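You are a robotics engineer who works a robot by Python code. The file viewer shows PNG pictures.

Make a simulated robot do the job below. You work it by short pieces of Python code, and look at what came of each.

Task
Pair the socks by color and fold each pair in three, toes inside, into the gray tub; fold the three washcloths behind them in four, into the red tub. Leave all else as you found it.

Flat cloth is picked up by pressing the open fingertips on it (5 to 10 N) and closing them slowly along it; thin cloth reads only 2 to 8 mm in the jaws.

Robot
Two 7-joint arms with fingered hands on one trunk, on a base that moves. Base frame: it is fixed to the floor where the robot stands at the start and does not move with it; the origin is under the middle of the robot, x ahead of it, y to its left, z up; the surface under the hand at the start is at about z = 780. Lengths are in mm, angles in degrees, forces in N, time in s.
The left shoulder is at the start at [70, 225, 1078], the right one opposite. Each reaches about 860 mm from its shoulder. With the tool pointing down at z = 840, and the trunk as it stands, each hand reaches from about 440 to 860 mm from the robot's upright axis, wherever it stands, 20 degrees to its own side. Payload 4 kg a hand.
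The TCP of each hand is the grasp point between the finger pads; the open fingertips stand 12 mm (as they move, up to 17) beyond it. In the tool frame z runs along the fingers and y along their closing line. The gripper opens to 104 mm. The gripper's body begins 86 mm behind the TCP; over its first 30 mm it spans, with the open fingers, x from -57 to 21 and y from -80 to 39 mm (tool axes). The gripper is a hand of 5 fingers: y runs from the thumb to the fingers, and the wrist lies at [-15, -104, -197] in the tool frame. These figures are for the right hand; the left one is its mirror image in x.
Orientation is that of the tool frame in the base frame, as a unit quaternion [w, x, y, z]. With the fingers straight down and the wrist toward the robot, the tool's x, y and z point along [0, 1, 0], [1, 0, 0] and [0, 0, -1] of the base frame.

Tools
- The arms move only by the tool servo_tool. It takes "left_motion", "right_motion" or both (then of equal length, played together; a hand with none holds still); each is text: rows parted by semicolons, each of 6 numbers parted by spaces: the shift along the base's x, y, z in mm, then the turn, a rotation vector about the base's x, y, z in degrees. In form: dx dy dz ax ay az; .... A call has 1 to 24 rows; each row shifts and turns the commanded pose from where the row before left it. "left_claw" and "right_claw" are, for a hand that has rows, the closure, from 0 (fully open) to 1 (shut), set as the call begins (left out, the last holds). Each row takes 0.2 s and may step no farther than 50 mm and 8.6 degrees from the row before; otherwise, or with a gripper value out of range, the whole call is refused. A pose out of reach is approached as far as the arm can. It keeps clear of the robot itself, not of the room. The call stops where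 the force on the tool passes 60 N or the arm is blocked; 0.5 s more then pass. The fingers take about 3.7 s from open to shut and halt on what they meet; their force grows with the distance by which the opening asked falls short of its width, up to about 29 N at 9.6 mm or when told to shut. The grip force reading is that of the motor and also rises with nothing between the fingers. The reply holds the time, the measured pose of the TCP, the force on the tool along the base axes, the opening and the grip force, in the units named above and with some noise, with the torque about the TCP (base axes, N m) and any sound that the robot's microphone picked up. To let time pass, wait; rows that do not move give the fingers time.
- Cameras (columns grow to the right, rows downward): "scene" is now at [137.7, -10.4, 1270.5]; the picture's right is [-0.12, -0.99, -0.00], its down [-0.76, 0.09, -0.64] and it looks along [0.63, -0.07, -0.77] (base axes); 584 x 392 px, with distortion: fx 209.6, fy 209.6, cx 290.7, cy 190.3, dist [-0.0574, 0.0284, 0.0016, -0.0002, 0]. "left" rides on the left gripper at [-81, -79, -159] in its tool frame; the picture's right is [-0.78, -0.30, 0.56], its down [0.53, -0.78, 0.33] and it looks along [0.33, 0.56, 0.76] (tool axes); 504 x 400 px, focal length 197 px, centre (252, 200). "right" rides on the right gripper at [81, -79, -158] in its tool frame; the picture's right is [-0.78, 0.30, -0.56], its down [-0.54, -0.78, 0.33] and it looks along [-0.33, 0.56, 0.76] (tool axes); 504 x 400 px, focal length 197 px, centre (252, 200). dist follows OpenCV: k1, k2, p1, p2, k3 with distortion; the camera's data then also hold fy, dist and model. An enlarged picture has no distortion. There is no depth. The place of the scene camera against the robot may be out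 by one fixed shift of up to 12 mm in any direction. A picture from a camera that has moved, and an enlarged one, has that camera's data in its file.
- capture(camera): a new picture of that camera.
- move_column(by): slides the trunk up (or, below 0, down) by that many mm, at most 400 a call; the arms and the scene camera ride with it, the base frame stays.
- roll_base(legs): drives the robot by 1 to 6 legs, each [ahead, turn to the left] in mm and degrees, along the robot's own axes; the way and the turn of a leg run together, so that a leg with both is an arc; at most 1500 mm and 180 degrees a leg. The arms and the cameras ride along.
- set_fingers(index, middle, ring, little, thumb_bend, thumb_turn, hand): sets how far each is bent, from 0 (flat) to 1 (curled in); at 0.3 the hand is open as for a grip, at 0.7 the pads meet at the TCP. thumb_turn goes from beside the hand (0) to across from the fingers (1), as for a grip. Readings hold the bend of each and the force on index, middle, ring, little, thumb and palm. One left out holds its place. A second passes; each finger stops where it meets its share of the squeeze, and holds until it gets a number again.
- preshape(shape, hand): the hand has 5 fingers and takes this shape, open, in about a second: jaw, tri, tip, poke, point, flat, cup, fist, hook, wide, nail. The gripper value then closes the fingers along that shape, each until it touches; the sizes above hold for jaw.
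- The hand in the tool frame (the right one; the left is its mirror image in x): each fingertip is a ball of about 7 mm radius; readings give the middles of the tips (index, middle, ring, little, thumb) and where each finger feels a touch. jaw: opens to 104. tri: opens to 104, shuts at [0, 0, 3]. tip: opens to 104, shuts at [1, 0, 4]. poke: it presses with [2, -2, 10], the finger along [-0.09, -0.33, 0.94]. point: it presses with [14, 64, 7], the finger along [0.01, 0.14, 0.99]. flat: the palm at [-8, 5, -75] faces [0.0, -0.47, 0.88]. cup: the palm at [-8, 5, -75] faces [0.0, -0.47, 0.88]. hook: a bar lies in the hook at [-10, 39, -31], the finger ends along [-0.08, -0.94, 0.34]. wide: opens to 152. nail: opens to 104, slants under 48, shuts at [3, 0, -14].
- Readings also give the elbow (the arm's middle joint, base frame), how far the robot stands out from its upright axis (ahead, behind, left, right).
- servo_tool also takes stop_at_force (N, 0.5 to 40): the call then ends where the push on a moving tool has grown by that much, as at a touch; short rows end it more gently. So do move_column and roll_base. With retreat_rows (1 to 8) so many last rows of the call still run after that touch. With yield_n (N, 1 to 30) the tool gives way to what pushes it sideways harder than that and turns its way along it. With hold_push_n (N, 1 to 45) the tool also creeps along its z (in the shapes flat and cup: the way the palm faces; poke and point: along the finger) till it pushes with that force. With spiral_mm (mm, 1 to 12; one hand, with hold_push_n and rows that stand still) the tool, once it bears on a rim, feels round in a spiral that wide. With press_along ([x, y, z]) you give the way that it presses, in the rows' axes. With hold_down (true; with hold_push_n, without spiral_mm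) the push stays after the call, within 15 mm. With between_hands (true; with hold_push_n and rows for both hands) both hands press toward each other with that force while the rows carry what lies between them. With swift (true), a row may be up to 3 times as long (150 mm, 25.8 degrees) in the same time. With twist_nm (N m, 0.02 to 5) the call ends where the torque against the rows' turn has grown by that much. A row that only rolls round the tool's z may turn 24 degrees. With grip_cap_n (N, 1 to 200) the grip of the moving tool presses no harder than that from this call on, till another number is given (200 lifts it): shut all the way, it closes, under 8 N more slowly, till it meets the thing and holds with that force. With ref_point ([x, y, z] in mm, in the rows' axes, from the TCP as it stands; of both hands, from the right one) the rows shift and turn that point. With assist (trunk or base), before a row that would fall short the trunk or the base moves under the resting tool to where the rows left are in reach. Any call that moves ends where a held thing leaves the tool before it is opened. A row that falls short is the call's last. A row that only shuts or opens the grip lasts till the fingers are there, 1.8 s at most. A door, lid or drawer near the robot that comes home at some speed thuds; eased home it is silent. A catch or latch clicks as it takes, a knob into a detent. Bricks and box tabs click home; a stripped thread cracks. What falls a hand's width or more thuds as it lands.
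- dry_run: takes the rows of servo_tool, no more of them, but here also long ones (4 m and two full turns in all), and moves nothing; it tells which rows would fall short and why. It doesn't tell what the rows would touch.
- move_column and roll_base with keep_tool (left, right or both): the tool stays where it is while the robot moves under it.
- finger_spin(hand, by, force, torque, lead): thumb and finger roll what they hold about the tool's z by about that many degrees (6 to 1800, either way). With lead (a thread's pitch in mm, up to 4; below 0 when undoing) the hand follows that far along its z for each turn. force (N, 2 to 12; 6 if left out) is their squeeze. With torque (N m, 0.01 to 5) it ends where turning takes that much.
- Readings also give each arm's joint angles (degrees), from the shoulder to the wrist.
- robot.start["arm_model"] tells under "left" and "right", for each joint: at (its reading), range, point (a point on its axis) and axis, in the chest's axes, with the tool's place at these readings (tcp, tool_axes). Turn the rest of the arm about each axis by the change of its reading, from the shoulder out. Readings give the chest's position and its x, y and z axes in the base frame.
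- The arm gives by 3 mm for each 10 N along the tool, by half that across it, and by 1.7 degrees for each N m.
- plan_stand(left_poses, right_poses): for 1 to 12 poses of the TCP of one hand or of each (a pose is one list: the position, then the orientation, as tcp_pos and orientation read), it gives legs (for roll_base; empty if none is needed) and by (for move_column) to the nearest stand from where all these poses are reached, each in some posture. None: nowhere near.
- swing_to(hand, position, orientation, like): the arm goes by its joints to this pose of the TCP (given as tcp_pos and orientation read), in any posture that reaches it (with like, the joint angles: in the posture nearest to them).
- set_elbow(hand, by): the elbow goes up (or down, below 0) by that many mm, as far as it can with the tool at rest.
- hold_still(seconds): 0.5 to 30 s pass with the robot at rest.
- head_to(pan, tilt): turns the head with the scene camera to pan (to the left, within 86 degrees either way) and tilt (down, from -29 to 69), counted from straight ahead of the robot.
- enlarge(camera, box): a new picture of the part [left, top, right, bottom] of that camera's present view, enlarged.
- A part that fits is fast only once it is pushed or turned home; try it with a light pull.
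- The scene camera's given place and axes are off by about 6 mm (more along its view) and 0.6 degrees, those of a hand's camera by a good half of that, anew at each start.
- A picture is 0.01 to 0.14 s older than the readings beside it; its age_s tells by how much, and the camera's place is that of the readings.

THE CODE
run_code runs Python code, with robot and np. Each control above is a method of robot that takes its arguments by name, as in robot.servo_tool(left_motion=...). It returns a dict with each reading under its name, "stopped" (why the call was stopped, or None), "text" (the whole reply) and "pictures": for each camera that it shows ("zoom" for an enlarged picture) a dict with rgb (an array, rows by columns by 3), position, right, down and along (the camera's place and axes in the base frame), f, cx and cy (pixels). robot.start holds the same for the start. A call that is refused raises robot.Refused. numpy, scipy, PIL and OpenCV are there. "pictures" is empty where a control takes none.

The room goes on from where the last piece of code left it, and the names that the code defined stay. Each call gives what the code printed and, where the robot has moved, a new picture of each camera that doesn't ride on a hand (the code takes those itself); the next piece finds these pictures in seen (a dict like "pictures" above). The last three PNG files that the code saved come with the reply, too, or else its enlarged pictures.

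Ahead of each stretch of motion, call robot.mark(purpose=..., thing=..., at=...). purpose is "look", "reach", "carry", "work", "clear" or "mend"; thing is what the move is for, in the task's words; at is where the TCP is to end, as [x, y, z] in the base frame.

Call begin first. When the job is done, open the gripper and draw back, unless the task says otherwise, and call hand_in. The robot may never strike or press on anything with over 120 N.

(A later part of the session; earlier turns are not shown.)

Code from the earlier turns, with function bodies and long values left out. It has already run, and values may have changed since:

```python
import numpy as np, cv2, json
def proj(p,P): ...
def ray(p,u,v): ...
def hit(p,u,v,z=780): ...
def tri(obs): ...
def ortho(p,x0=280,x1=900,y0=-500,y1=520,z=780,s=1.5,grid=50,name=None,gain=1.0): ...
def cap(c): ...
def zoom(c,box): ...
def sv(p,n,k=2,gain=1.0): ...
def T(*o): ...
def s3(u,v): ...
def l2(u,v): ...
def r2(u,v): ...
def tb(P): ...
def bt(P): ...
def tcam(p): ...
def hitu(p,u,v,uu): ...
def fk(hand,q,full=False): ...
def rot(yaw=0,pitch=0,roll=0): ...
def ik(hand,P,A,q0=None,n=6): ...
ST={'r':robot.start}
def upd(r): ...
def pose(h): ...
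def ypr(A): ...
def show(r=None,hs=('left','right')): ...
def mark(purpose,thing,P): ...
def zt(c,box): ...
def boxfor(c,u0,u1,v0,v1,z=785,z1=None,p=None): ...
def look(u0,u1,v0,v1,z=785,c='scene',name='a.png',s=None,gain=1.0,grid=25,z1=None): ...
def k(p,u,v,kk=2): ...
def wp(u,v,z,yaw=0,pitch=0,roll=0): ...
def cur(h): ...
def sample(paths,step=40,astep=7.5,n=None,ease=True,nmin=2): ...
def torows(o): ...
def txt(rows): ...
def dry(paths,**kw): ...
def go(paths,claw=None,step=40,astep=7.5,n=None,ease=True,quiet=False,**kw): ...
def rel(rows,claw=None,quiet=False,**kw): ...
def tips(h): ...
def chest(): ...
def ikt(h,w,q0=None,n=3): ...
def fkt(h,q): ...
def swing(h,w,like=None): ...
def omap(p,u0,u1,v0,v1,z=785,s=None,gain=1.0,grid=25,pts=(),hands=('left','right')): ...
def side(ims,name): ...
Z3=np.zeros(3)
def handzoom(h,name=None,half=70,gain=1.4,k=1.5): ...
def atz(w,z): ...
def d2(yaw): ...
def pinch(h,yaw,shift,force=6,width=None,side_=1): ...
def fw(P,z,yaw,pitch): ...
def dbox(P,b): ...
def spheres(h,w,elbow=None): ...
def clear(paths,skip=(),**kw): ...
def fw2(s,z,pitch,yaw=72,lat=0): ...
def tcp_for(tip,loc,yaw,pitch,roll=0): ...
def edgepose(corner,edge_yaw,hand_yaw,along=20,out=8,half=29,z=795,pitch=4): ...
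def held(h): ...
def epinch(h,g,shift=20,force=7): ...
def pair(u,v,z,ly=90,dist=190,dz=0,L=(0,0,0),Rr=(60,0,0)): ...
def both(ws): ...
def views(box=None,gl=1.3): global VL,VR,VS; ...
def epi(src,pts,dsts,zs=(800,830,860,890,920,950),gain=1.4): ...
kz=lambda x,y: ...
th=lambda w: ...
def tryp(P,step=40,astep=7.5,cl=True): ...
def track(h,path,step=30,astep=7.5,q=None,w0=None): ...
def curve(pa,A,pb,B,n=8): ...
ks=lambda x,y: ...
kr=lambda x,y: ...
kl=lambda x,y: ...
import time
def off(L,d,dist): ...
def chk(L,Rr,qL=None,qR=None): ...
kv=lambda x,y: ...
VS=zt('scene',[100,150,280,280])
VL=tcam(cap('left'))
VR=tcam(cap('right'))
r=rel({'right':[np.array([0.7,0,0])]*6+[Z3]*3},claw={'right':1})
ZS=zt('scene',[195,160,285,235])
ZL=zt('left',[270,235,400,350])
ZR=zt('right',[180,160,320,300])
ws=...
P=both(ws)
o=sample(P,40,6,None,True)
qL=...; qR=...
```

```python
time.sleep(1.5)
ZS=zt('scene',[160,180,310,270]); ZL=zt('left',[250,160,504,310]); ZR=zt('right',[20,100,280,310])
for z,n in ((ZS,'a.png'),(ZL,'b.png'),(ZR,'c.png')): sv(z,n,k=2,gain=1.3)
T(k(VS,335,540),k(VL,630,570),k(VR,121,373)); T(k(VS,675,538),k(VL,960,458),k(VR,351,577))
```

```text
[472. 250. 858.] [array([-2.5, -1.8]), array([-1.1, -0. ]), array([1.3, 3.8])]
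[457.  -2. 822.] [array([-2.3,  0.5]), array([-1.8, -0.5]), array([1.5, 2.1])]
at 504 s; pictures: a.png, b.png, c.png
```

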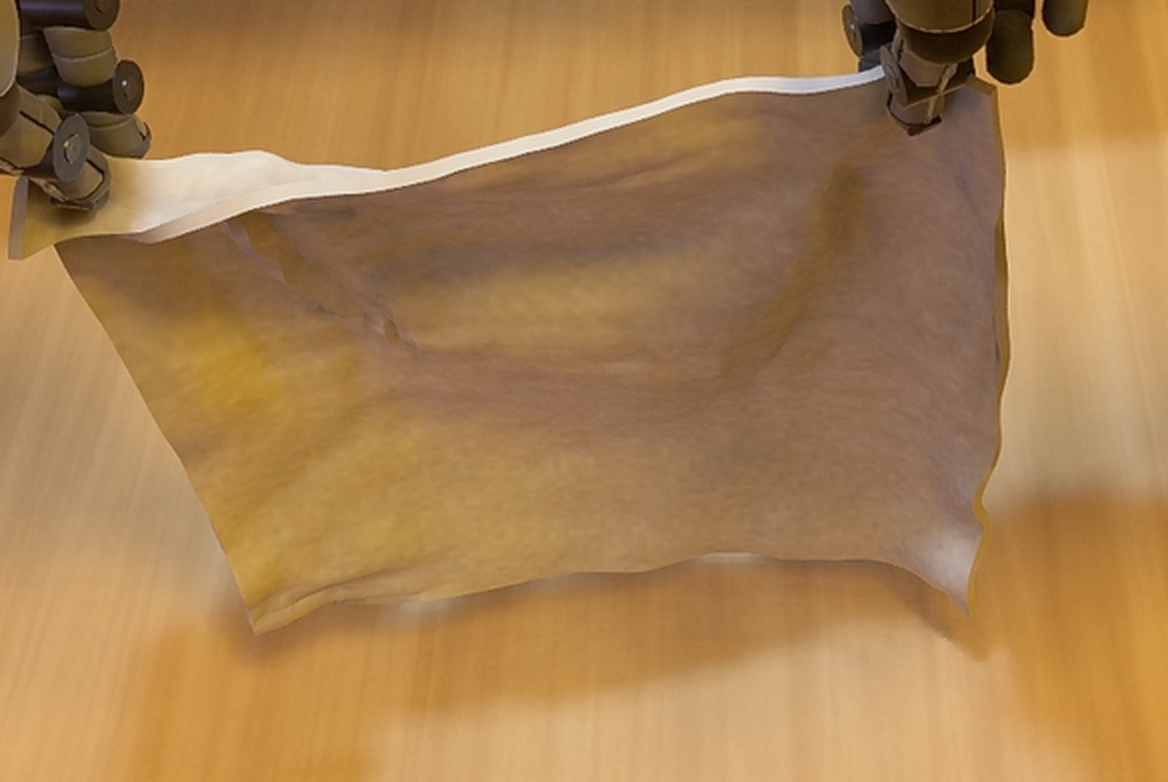

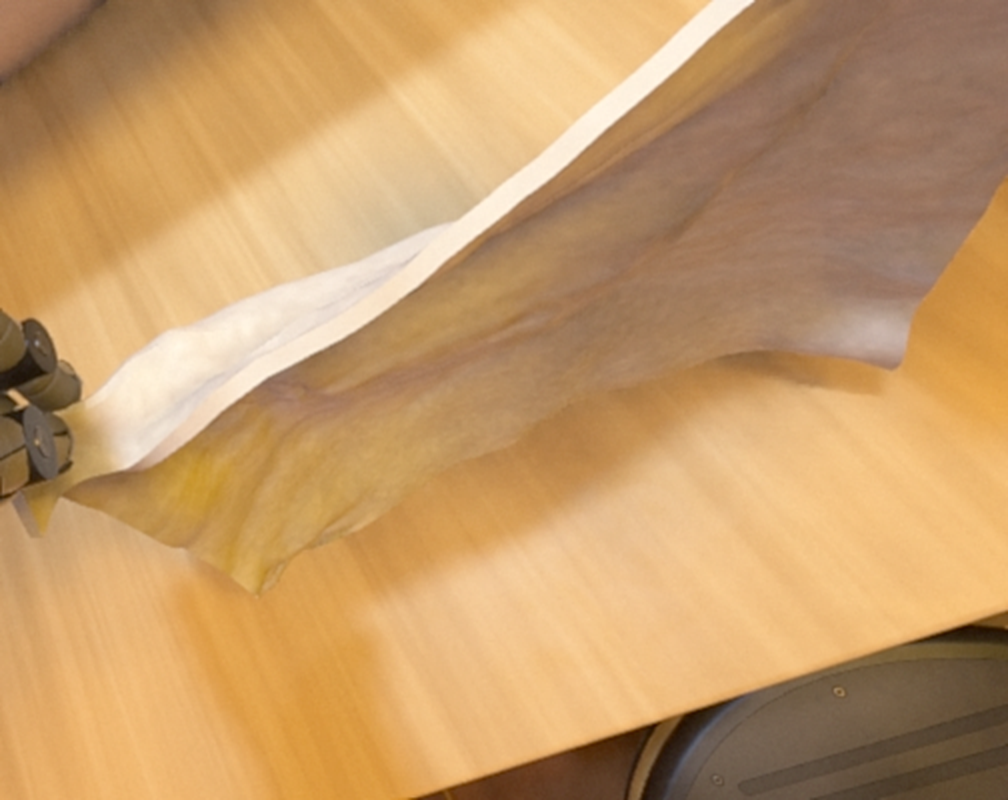

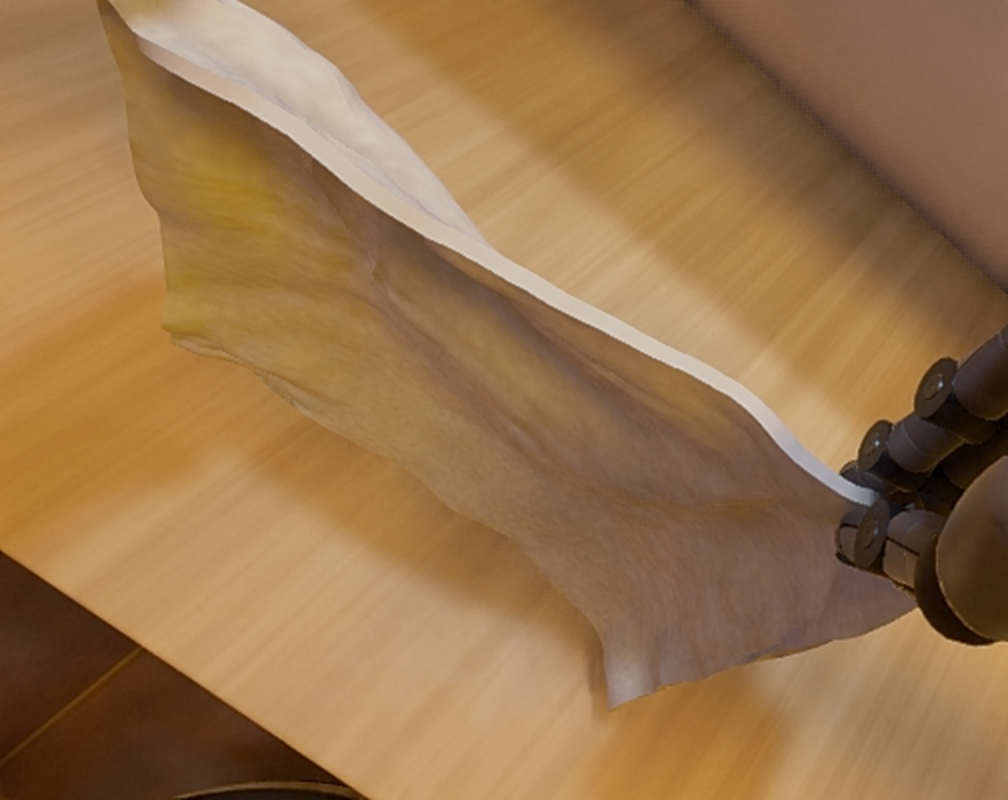

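```python
print('bottom')
Bt=curve(ZS,[(258,633),(330,603),(400,598),(470,592),(560,573),(640,571),(720,552),(800,558),(880,560),(930,582),(968,612)],ZR,[(163,330),(210,355),(260,375),(300,408),(380,452),(440,500),(520,542),(590,620),(605,660),(610,712)])
print('bottom by L')
Bt=curve(ZS,[(258,633),(330,603),(400,598),(470,592),(560,573),(640,571),(720,552),(800,558),(880,560),(930,582),(968,612)],ZL,[(260,596),(290,560),(360,530),(430,478),(510,442),(580,400),(680,372),(750,350),(830,357),(897,368)])
print('right side')
Rs=curve(ZS,[(995,200),(1003,330),(998,440),(980,495),(985,530),(970,600)],ZR,[(915,608),(860,635),(760,658),(680,683),(640,698),(610,712)])
print('left side')
Ls=curve(ZS,[(60,250),(120,350),(180,455),(225,555),(255,630)],ZL,[(65,497),(130,525),(190,550),(230,575),(260,596)])
print('top'); 
Tp=curve(ZS,[(145,240),(260,198),(390,180),(560,135),(730,85),(860,80)],ZR,[(135,35),(230,90),(330,165),(480,255),(600,320),(740,395),(800,465),(870,498)])
T(k(ZS,15,258),k(ZL,40,537))
```

```text
bottom
[258. 633.] [199. 349.] [484. 260. 819.] 0.2
[330. 603.] [257. 374.] [489. 232. 828.] 0.1
[400. 598.] [303. 410.] [488. 207. 826.] 0.1
[470. 592.] [355. 438.] [495. 185. 812.] 0.3
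[560. 573.] [415. 480.] [494. 149. 821.] 0.3
[640. 571.] [468. 514.] [499. 121. 806.] 0.2
[720. 552.] [522. 545.] [503.  90. 807.] 0.3
[800. 558.] [563. 590.] [497.  58. 806.] 0.5
[880. 560.] [600. 646.] [483.  26. 828.] 0.3
[930. 582.] [609. 701.] [463.   8. 847.] 0.1
[968. 612.] [163. 330.] [ 361.   27. 1217.] nan
bottom by L
[258. 633.] [261. 595.] [474. 251. 840.] 0.2
[330. 603.] [297. 557.] [482. 227. 840.] 0.8
[400. 598.] [348. 535.] [482. 202. 839.] 0.3
[470. 592.] [391. 507.] [487. 180. 828.] 0.3
[560. 573.] [455. 467.] [491. 147. 827.] 0.4
[640. 571.] [517. 438.] [493. 119. 819.] 0.0
[720. 552.] [587. 398.] [495.  87. 825.] 0.4
[800. 558.] [670. 375.] [490.  57. 822.] 0.2
[880. 560.] [794. 354.] [475.  26. 844.] 0.1
[930. 582.] [260. 596.] [ 370.   70. 1213.] nan
[968. 612.] [260. 596.] [ 359.   64. 1244.] nan
right side
[995. 200.] [860. 635.] [ 495.  -21. 1033.] 0.6
[1003.  330.] [784. 652.] [499. -24. 957.] 0.0
[998. 440.] [724. 669.] [496. -21. 889.] 0.5
[980. 495.] [686. 681.] [486. -13. 866.] 0.7
[985. 530.] [672. 686.] [487. -14. 837.] 0.4
[970. 600.] [631. 702.] [474.  -7. 802.] 0.0
left side
[ 60. 250.] [ 65. 497.] [ 486.  224. 1060.] 4.8
[120. 350.] [126. 523.] [ 487.  231. 1010.] 0.1
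[180. 455.] [186. 548.] [484. 237. 952.] 0.2
[225. 555.] [232. 576.] [478. 243. 895.] 0.0
[255. 630.] [259. 595.] [474. 251. 843.] 0.0
top
[145. 240.] [178.  60.] [ 496.  212. 1047.] 0.4
[260. 198.] [275. 124.] [ 490.  172. 1068.] 0.5
[390. 180.] [413. 215.] [ 496.  141. 1064.] 1.5
[560. 135.] [583. 311.] [ 502.   95. 1070.] 0.3
[730.  85.] [752. 409.] [ 504.   48. 1082.] 0.3
[860.  80.] [135.  35.] [ 387.   20. 1252.] nan
[ 477.  230. 1069.] [array([ 1.3, -0.1]), array([-1. ,  0.7])]
at 504 s; pictures: none, as the robot has not moved
```

```python
RR=(12,0,4)
ws=[pair(495,110,1064,dist=216,dz=8,Rr=(12,0,6)),pair(503,110,1046,dist=216,dz=14,Rr=RR),pair(535,110,1020,dist=216,dz=14,Rr=RR),pair(574,110,964,dist=216,dz=14,Rr=RR),pair(602,110,895,dist=216,dz=12,Rr=RR)]
P=both(ws)
if tryp(P,step=24):
    mark('work','beige washcloth',ws[-1][1][:3])
    go(P,step=24)
    time.sleep(1)
    views([160,150,340,300])
```

```text
left {}
right {}
hands (30, 2)
12 ok
t 506.7 stopped None
  left [601.9 218.2 890. ] [-0.2 -0.2 -0. ] F [0.1 0.8 1.1] w 0.0 gf 29.1 ff [0.1, 0.1, 0.1, 0.1, 0.1, 0.0] q [98, 50, -124, 117, 40, -55, 90]
  right [602.5   2.1 901.4] [12.  -0.2  4.3] F [-1.6  1.4  0. ] w 0.0 gf 29.0 ff [0.0, 0.0, 0.0, 0.0, 0.1, 0.0] q [66, 28, -82, 108, 36, -76, 71]
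at 507 s; pictures: scene, a.png, b.png, c.png
```

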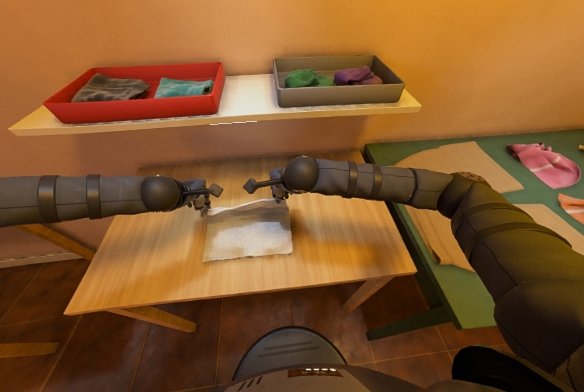

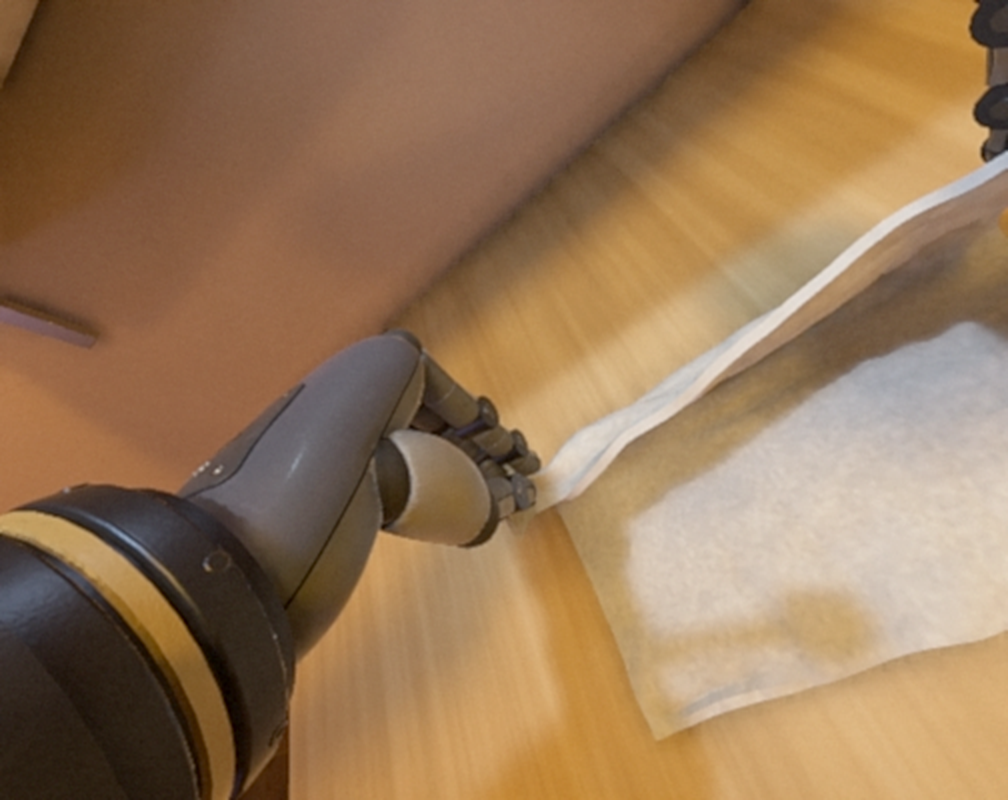

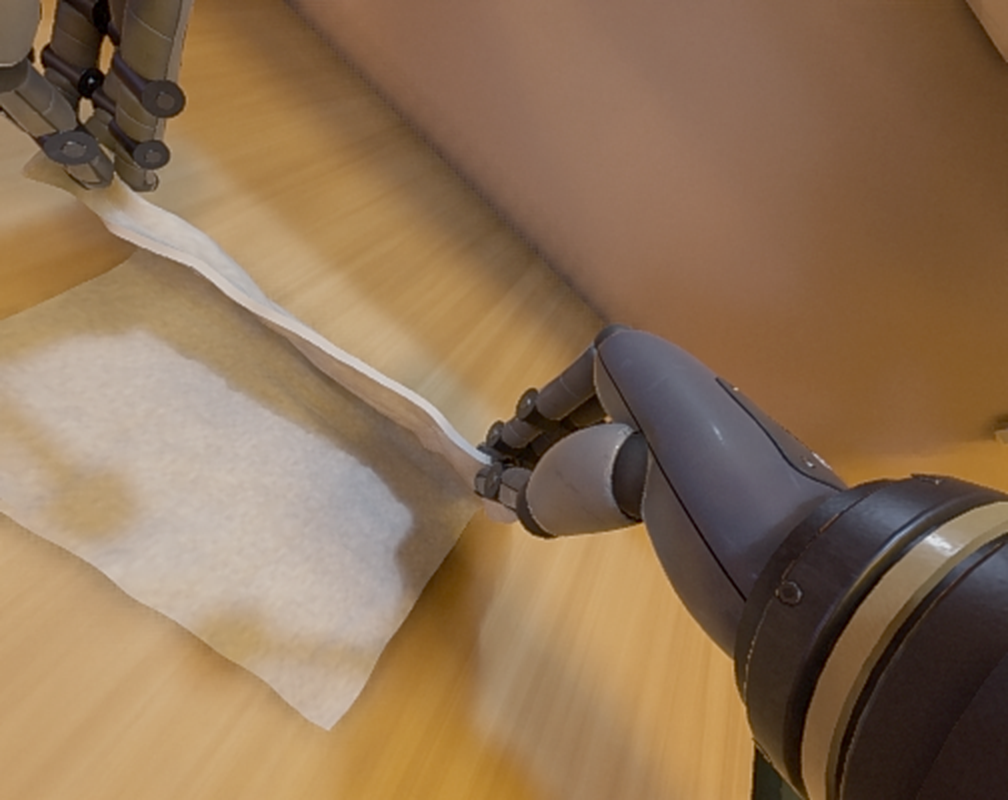

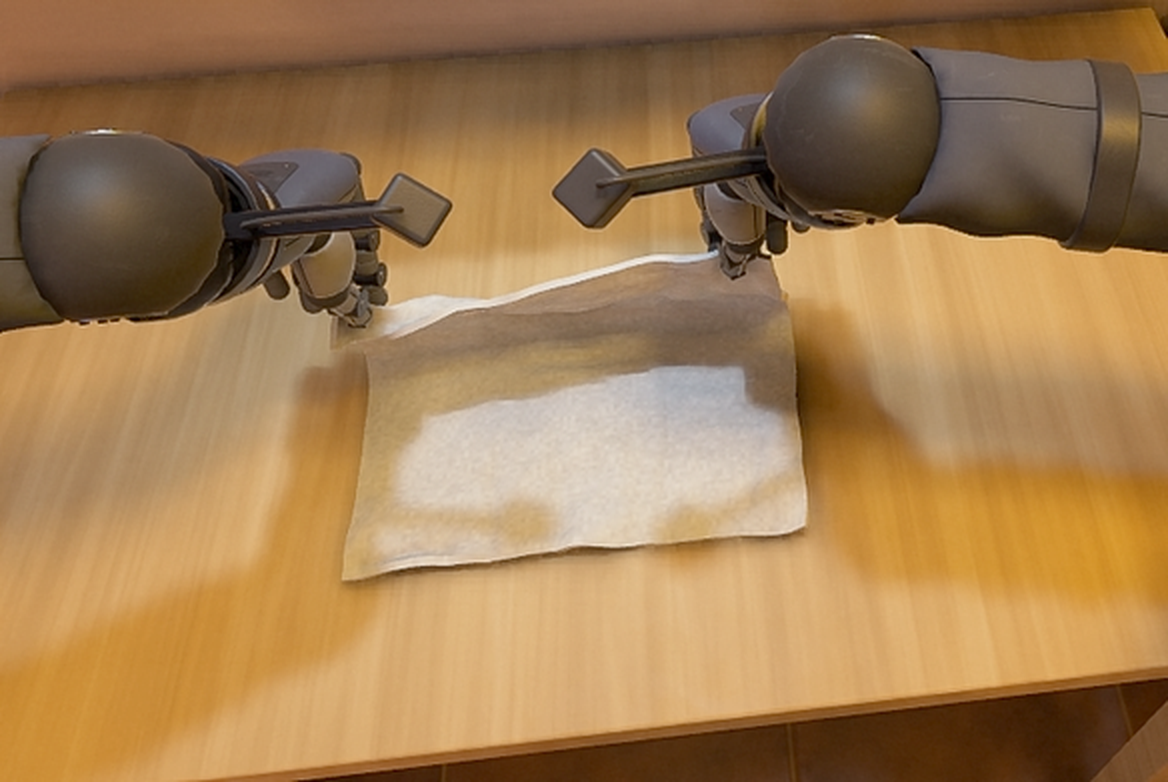

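```python
Z1=zt('scene',[195,235,250,272]); Z2=zt('scene',[245,235,300,272]); Z3_=zt('left',[310,290,450,385])
sv(Z1,'a.png',gain=1.2); sv(Z2,'b.png',gain=1.2); sv(Z3_,'c.png',gain=1.2)
T(k(VS,343,581),k(VL,657,740)); T(k(VS,807,527),k(VR,329,729))
print(hit(*k(VL,657,740),z=786).round(0),hit(*k(VR,329,729),z=786).round(0))
```

```text
[476. 239. 788.] [array([-0.5, -0.1]), array([ 0.4, -0.2])]
[480. -30. 782.] [array([-2. ,  1.3]), array([2.7, 0.2])]
[475. 241. 786.] [479. -26. 786.]
at 507 s; pictures: a.png, b.png, c.png
```

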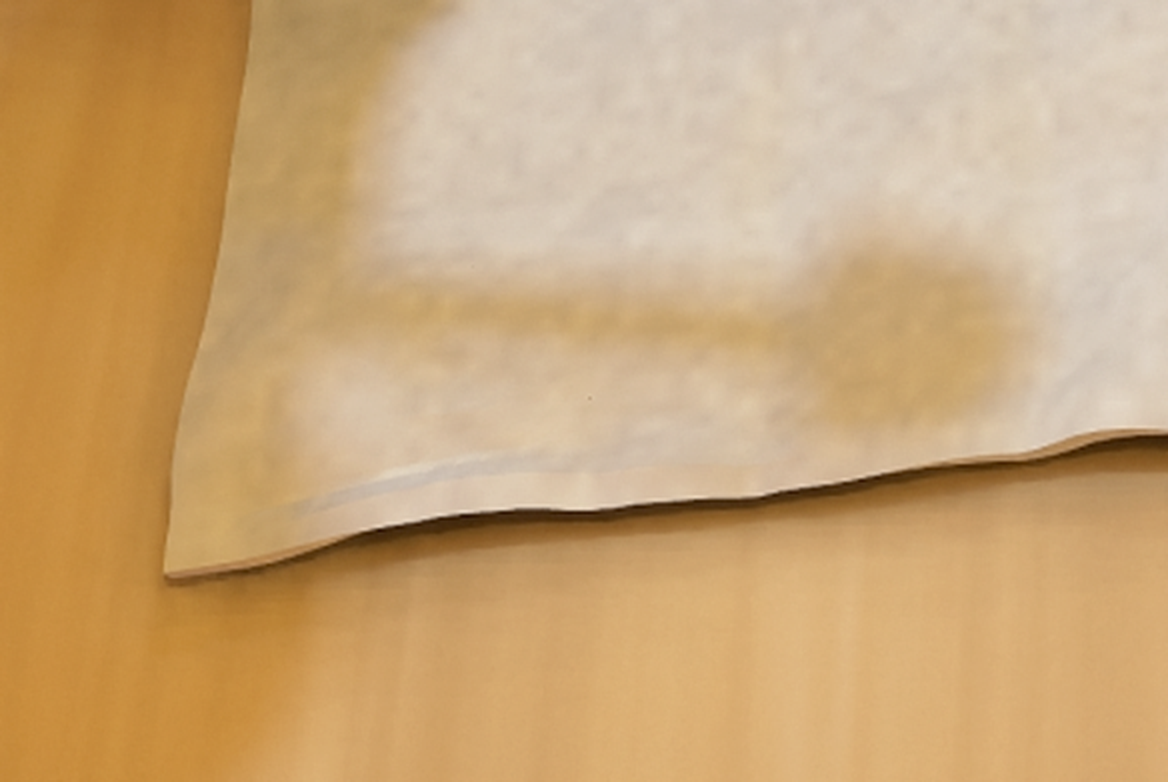

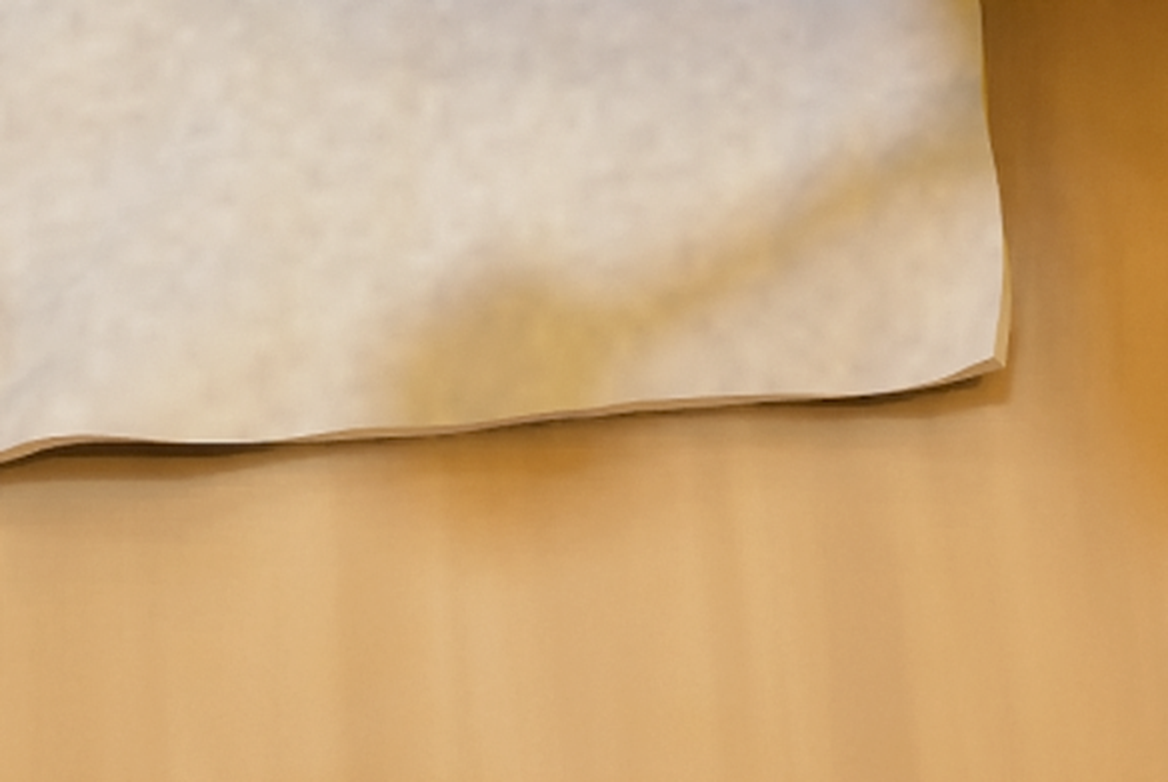

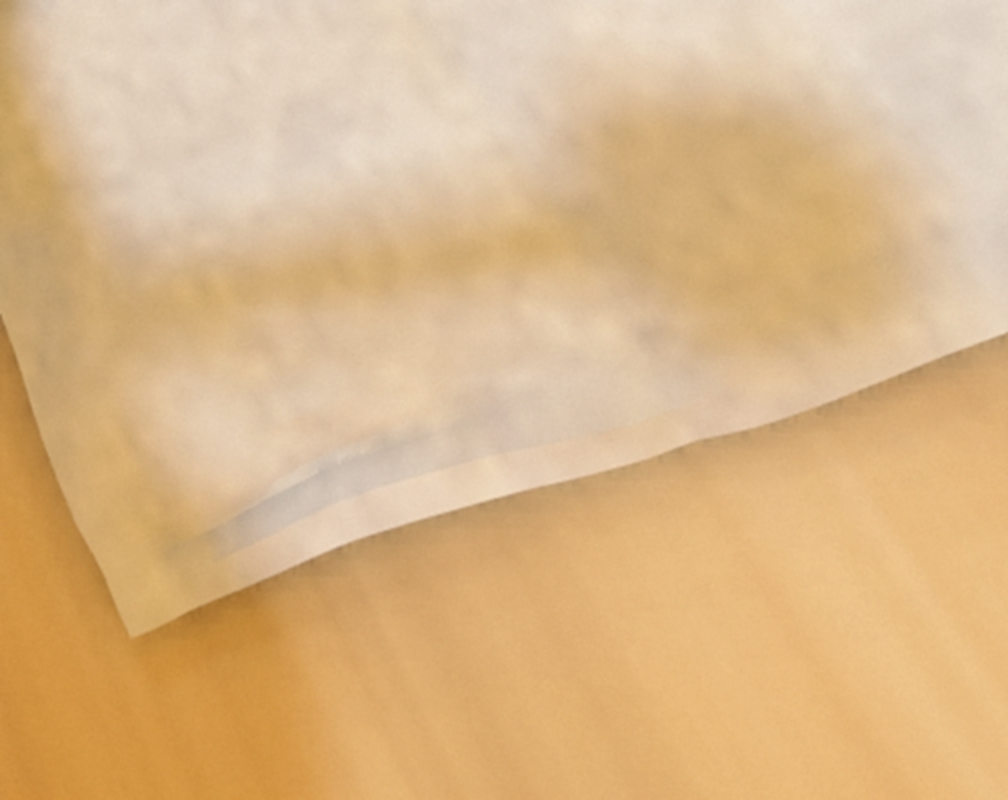

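```python
P={'left':[wp(568,219,874,0,3),wp(531,221,843,0,7),wp(506,222,810,0,10)],
   'right':[wp(565,1,884,10,10,3),wp(524,0,850,8,22,2),wp(497,-1,814,6,32,0)]}
if tryp(P,step=18,astep=5):
    mark('work','beige washcloth',[497,-1,814])
    go(P,step=18,astep=5)
    views([160,170,340,320])
```

```text
left {'table': (55, 6)}
right {'table': (65, 6)}
hands (31, 0)
10 ok
t 509.1 stopped None
  left [506.  221.6 810.4] [ 0.3 10.1  0.1] F [-0.9 -1.7  2. ] w 0.0 gf 29.5 ff [0.0, 0.1, 0.0, 0.1, 0.1, 0.0] q [75, 56, -125, 129, -2, -69, 109]
  right [496.5  -1.2 813.8] [ 6.  32.3 -0.1] F [ 1.4  1.7 -1.9] w 0.0 gf 29.2 ff [0.0, 0.0, 0.0, 0.1, 0.0, 0.0] q [43, 26, -105, 117, -33, -93, 99]
at 509 s; pictures: scene, a.png, b.png, c.png
```

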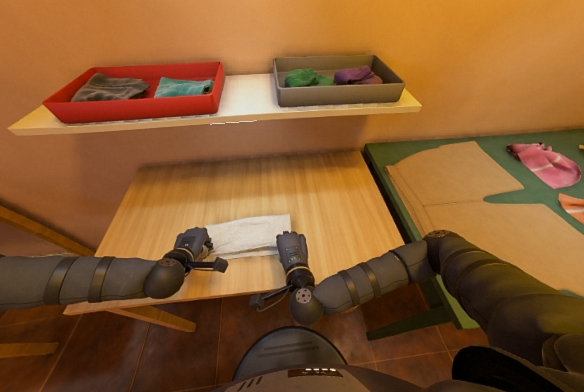

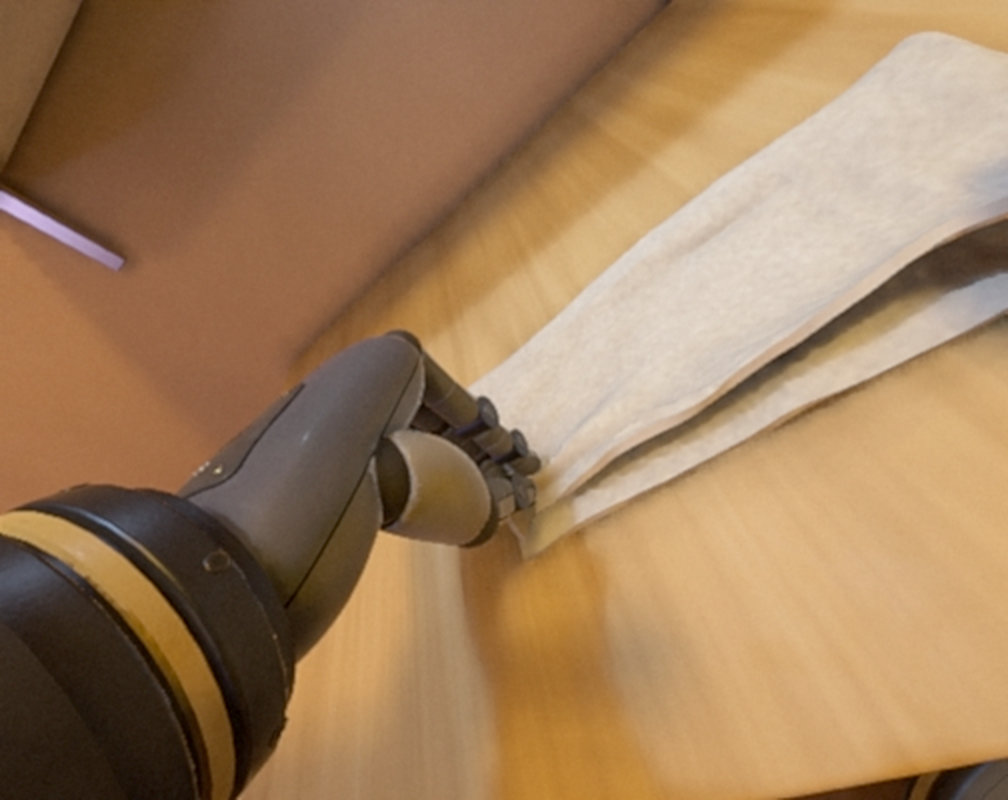

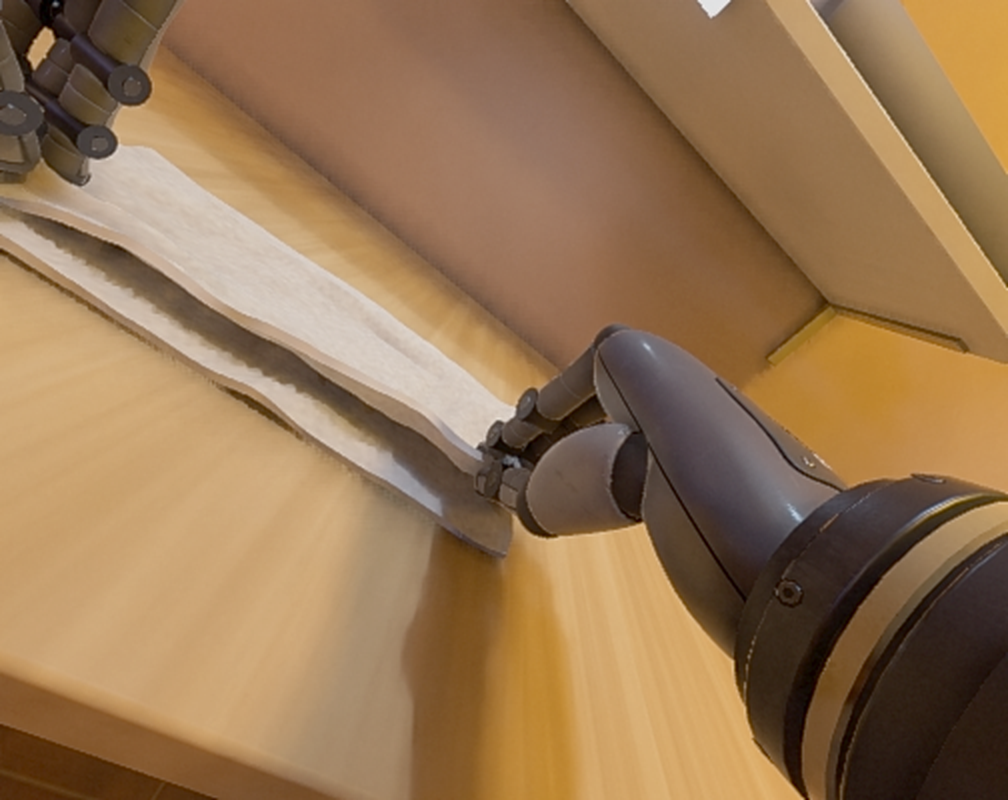

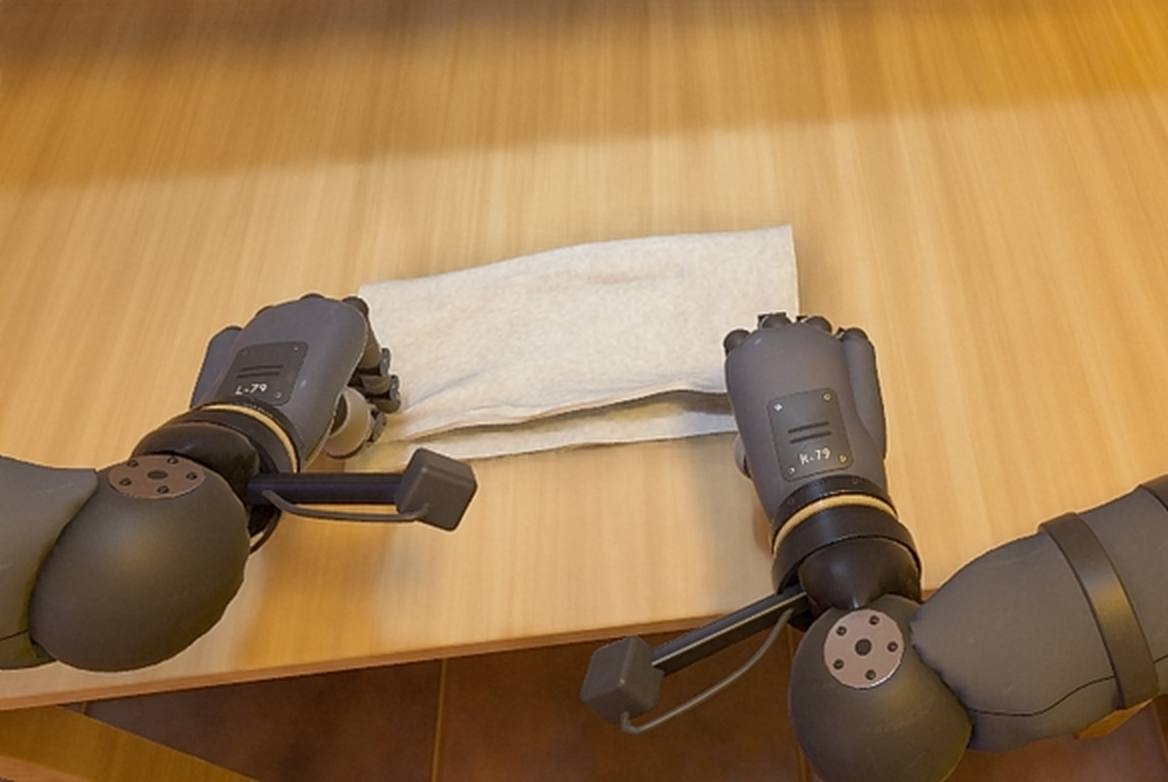

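```python
print('top edge')
Tp=curve(VL,[(600,460),(690,412),(780,345),(880,272),(950,232),(1000,215)],VR,[(0,200),(60,215),(130,240),(230,315),(300,350),(400,400),(440,440),(478,462)])
print('lower edge')
for q_ in [(525,560),(640,495),(780,423),(900,362),(1005,312)]: print(hit(*k(VL,*q_),z=783).round(0))
for q_ in [(5,252),(240,393),(440,525),(503,557)]: print(hit(*k(VR,*q_),z=783).round(0))
for q_ in [(360,287),(590,245),(792,226)]: print(hit(*k(VS,*q_),z=795).round(0))
```

```text
top edge
[600. 460.] [103. 231.] [488. 178. 808.] 0.4
[690. 412.] [206. 297.] [485. 138. 811.] 0.5
[780. 345.] [303. 352.] [491. 101. 812.] 0.2
[880. 272.] [383. 391.] [493.  67. 816.] 1.0
[950. 232.] [418. 418.] [493.  47. 816.] 0.1
[1000.  215.] [434. 434.] [490.  37. 816.] 0.3
lower edge
[475. 240. 783.]
[478. 175. 783.]
[479. 113. 783.]
[479.  71. 783.]
[478.  41. 783.]
[481. 198. 783.]
[484. 112. 783.]
[480.   9. 783.]
[484. -29. 783.]
[598. 245. 795.]
[614.  98. 795.]
[614. -38. 795.]
at 509 s; pictures: none, as the robot has not moved
```

```python
go({'left':[wp(502,222,806,0,10)],'right':[wp(488,-1,812,6,32,0)]},n=2,quiet=True)
mark('clear','beige washcloth',[450,-20,870])
r=rel({'left':[Z3]*5,'right':[Z3]*5},claw={'left':0.72,'right':0.72})
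P={'left':[wp(496,226,830,-3,9),wp(500,240,862,-22,6)],'right':[wp(468,-3,826,6,32),wp(452,-20,866,12,24)]}
if r['left_grip_width']>22 and r['right_grip_width']>22 and tryp(P,step=18):
    go(P,step=18)
views([160,170,340,320])
```

```text
t 511.7 stopped None
  left [501.9 222.4 805.3] [-0.2  9.9  0.1] F [-0.7 -0.5  2.3] w 31.7 gf 0.0 ff [0.0, 0.0, 0.0, 0.1, 0.1, 0.0] q [74, 56, -125, 129, -3, -68, 110]
  right [ 4.891e+02 -8.000e-01  8.123e+02] [ 6.  31.7 -0.1] F [-0.1  1.2  0.1] w 29.8 gf 0.1 ff [0.1, 0.0, 0.0, 0.0, 0.0, 0.1] q [42, 26, -105, 118, -33, -94, 99]
left {'table': (51, 0)}
right {'table': (63, 0)}
hands (54, 0)
6 ok
t 513.2 stopped None
  left [499.8 240.2 862.1] [-22.    6.2  -0.4] F [0.2 1.5 0.3] w 31.7 gf 0.1 ff [0.1, 0.0, 0.0, 0.0, 0.1, 0.0] q [86, 72, -123, 132, 16, -40, 74]
  right [451.7 -20.2 866.6] [11.9 24.1  0.2] F [ 0.8 -0.2  0.9] w 29.8 gf 0.1 ff [0.0, 0.1, 0.0, 0.1, 0.0, 0.0] q [47, 33, -103, 135, -22, -95, 90]
at 513 s; pictures: scene, a.png, b.png, c.png
```

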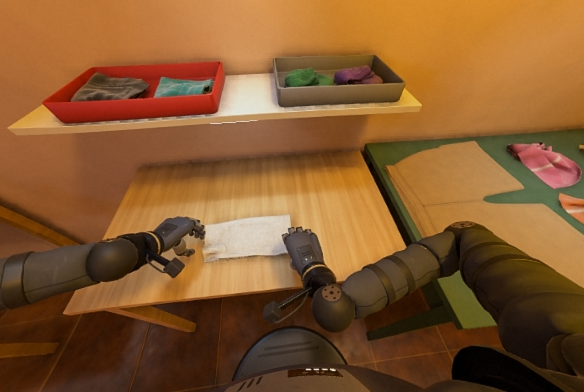

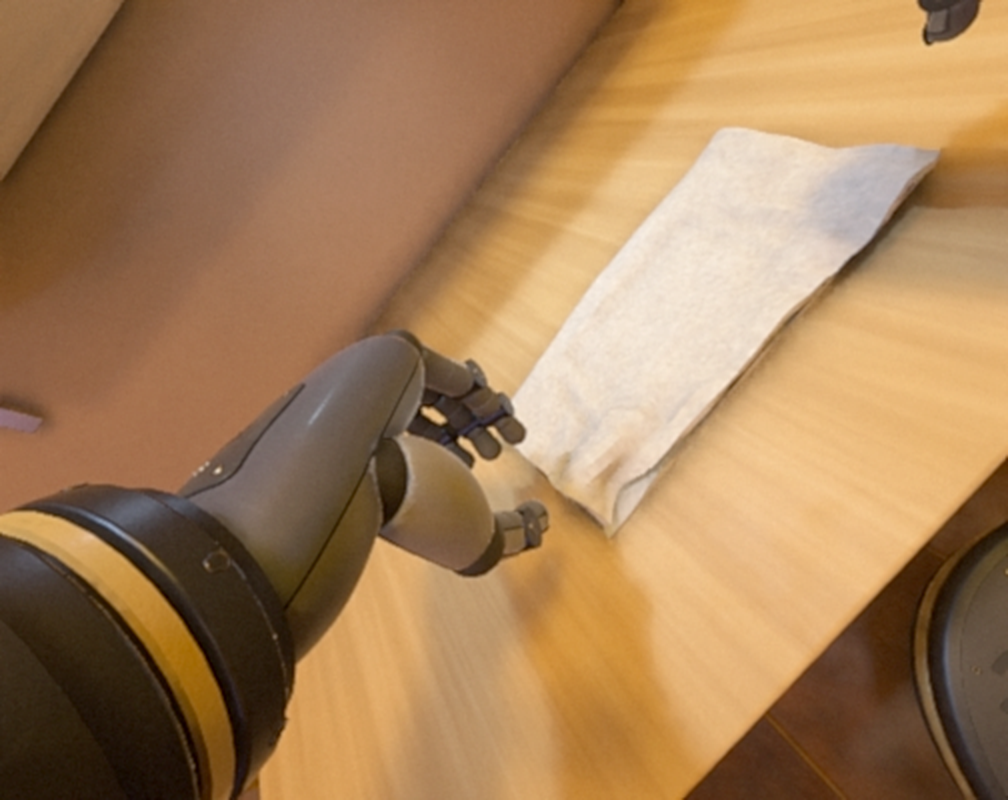

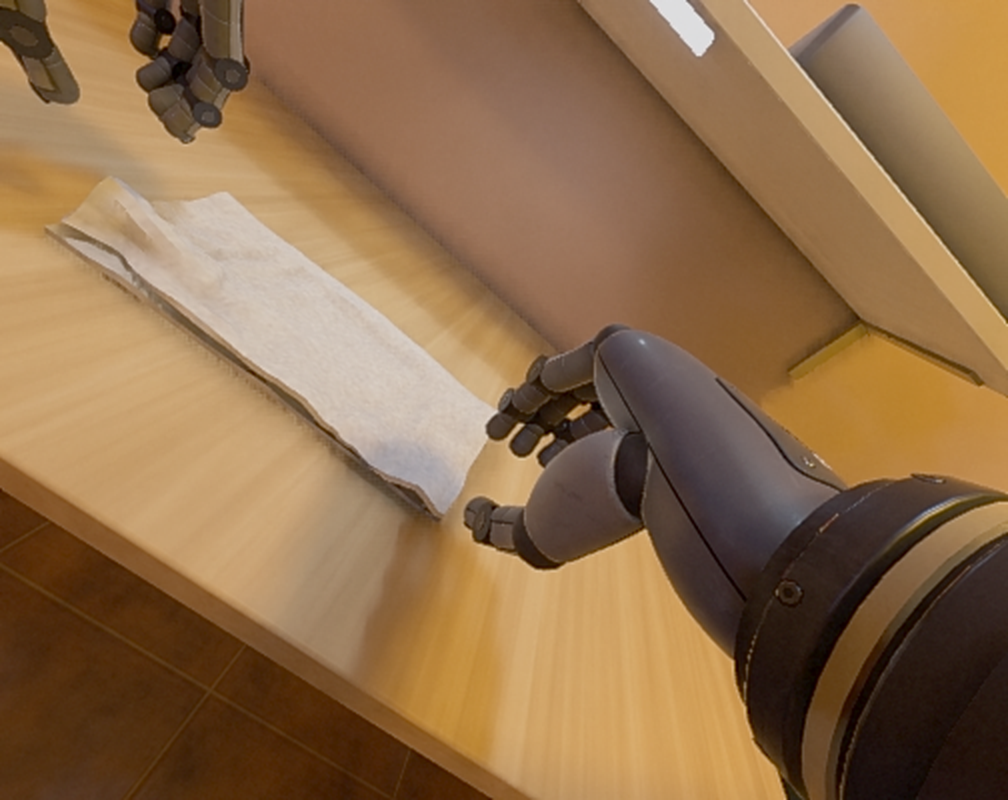

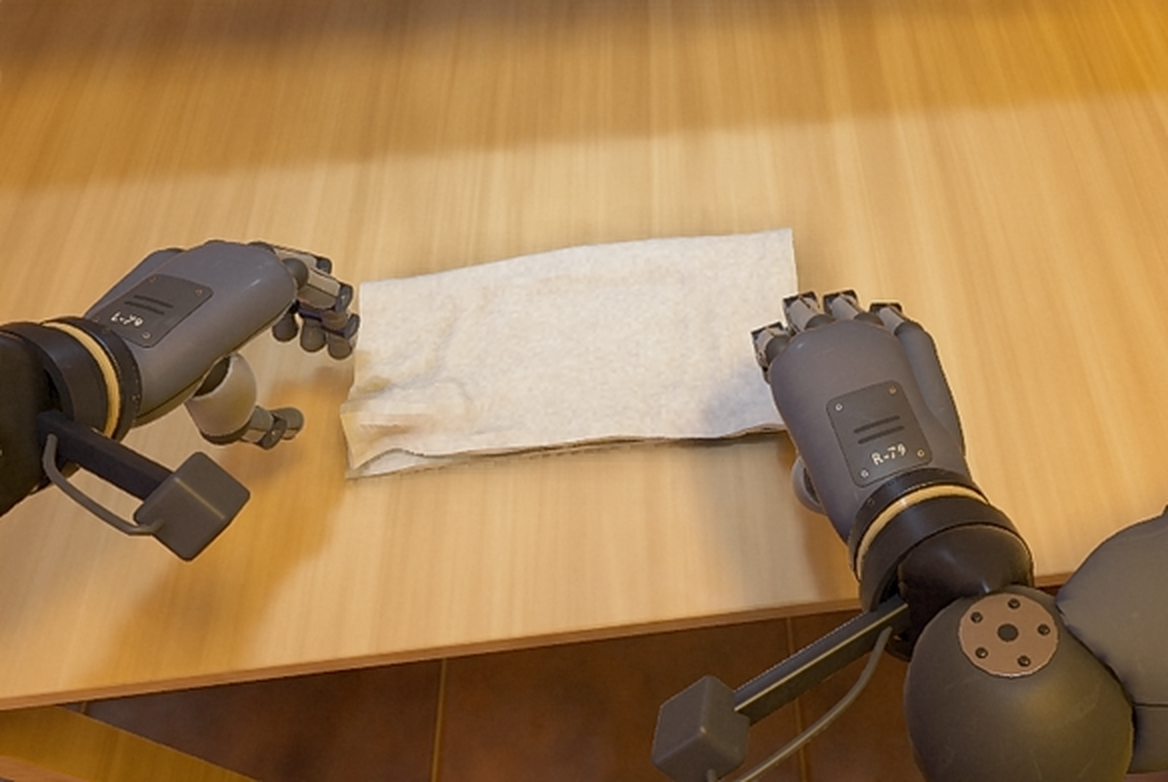

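```python
P={'left':[wp(520,238,862,-55,6),wp(541,220,840,-90,7)],'right':[wp(480,-110,888,35,12),wp(520,-200,895,62,0)]}
if tryp(P,step=30):
    mark('reach','beige washcloth',[541,220,798])
    go(P,claw={'left':0.52},step=30)
    VL=tcam(cap('left')); VR=tcam(cap('right'))
    im=omap(VL,440,650,130,300,z=790,s=4,gain=1.2); im.save('a.png')
    sv(VL,'b.png',gain=1.2)
    p=look(440,650,-70,290,z=790,name=None); omap(p,440,650,-70,290,z=790,s=3.2,gain=1.1).save('c.png')
    print(tips('left').round(0))
```

```text
left {}
right {}
hands (136, 0)
12 ok
t 515.9 stopped None
  left [540.8 219.6 840.2] [-90.1   7.    0.2] F [0.3 0.3 0.6] w 49.9 gf 0.1 ff [0.0, 0.1, 0.1, 0.1, 0.0, 0.1] q [82, 58, -112, 95, 134, -42, -84]
  right [ 520.  -200.1  894.6] [61.9 -0.1 -0.3] F [ 1.1 -1.5  1.2] w 29.8 gf 0.0 ff [0.1, 0.1, 0.0, 0.0, 0.0, 0.1] q [98, 68, -122, 118, 91, -30, -17]
[[534. 188. 840.]
 [552. 188. 840.]
 [567. 187. 845.]
 [584. 186. 857.]
 [541. 252. 834.]]
at 516 s; pictures: scene, a.png, b.png, c.png
```

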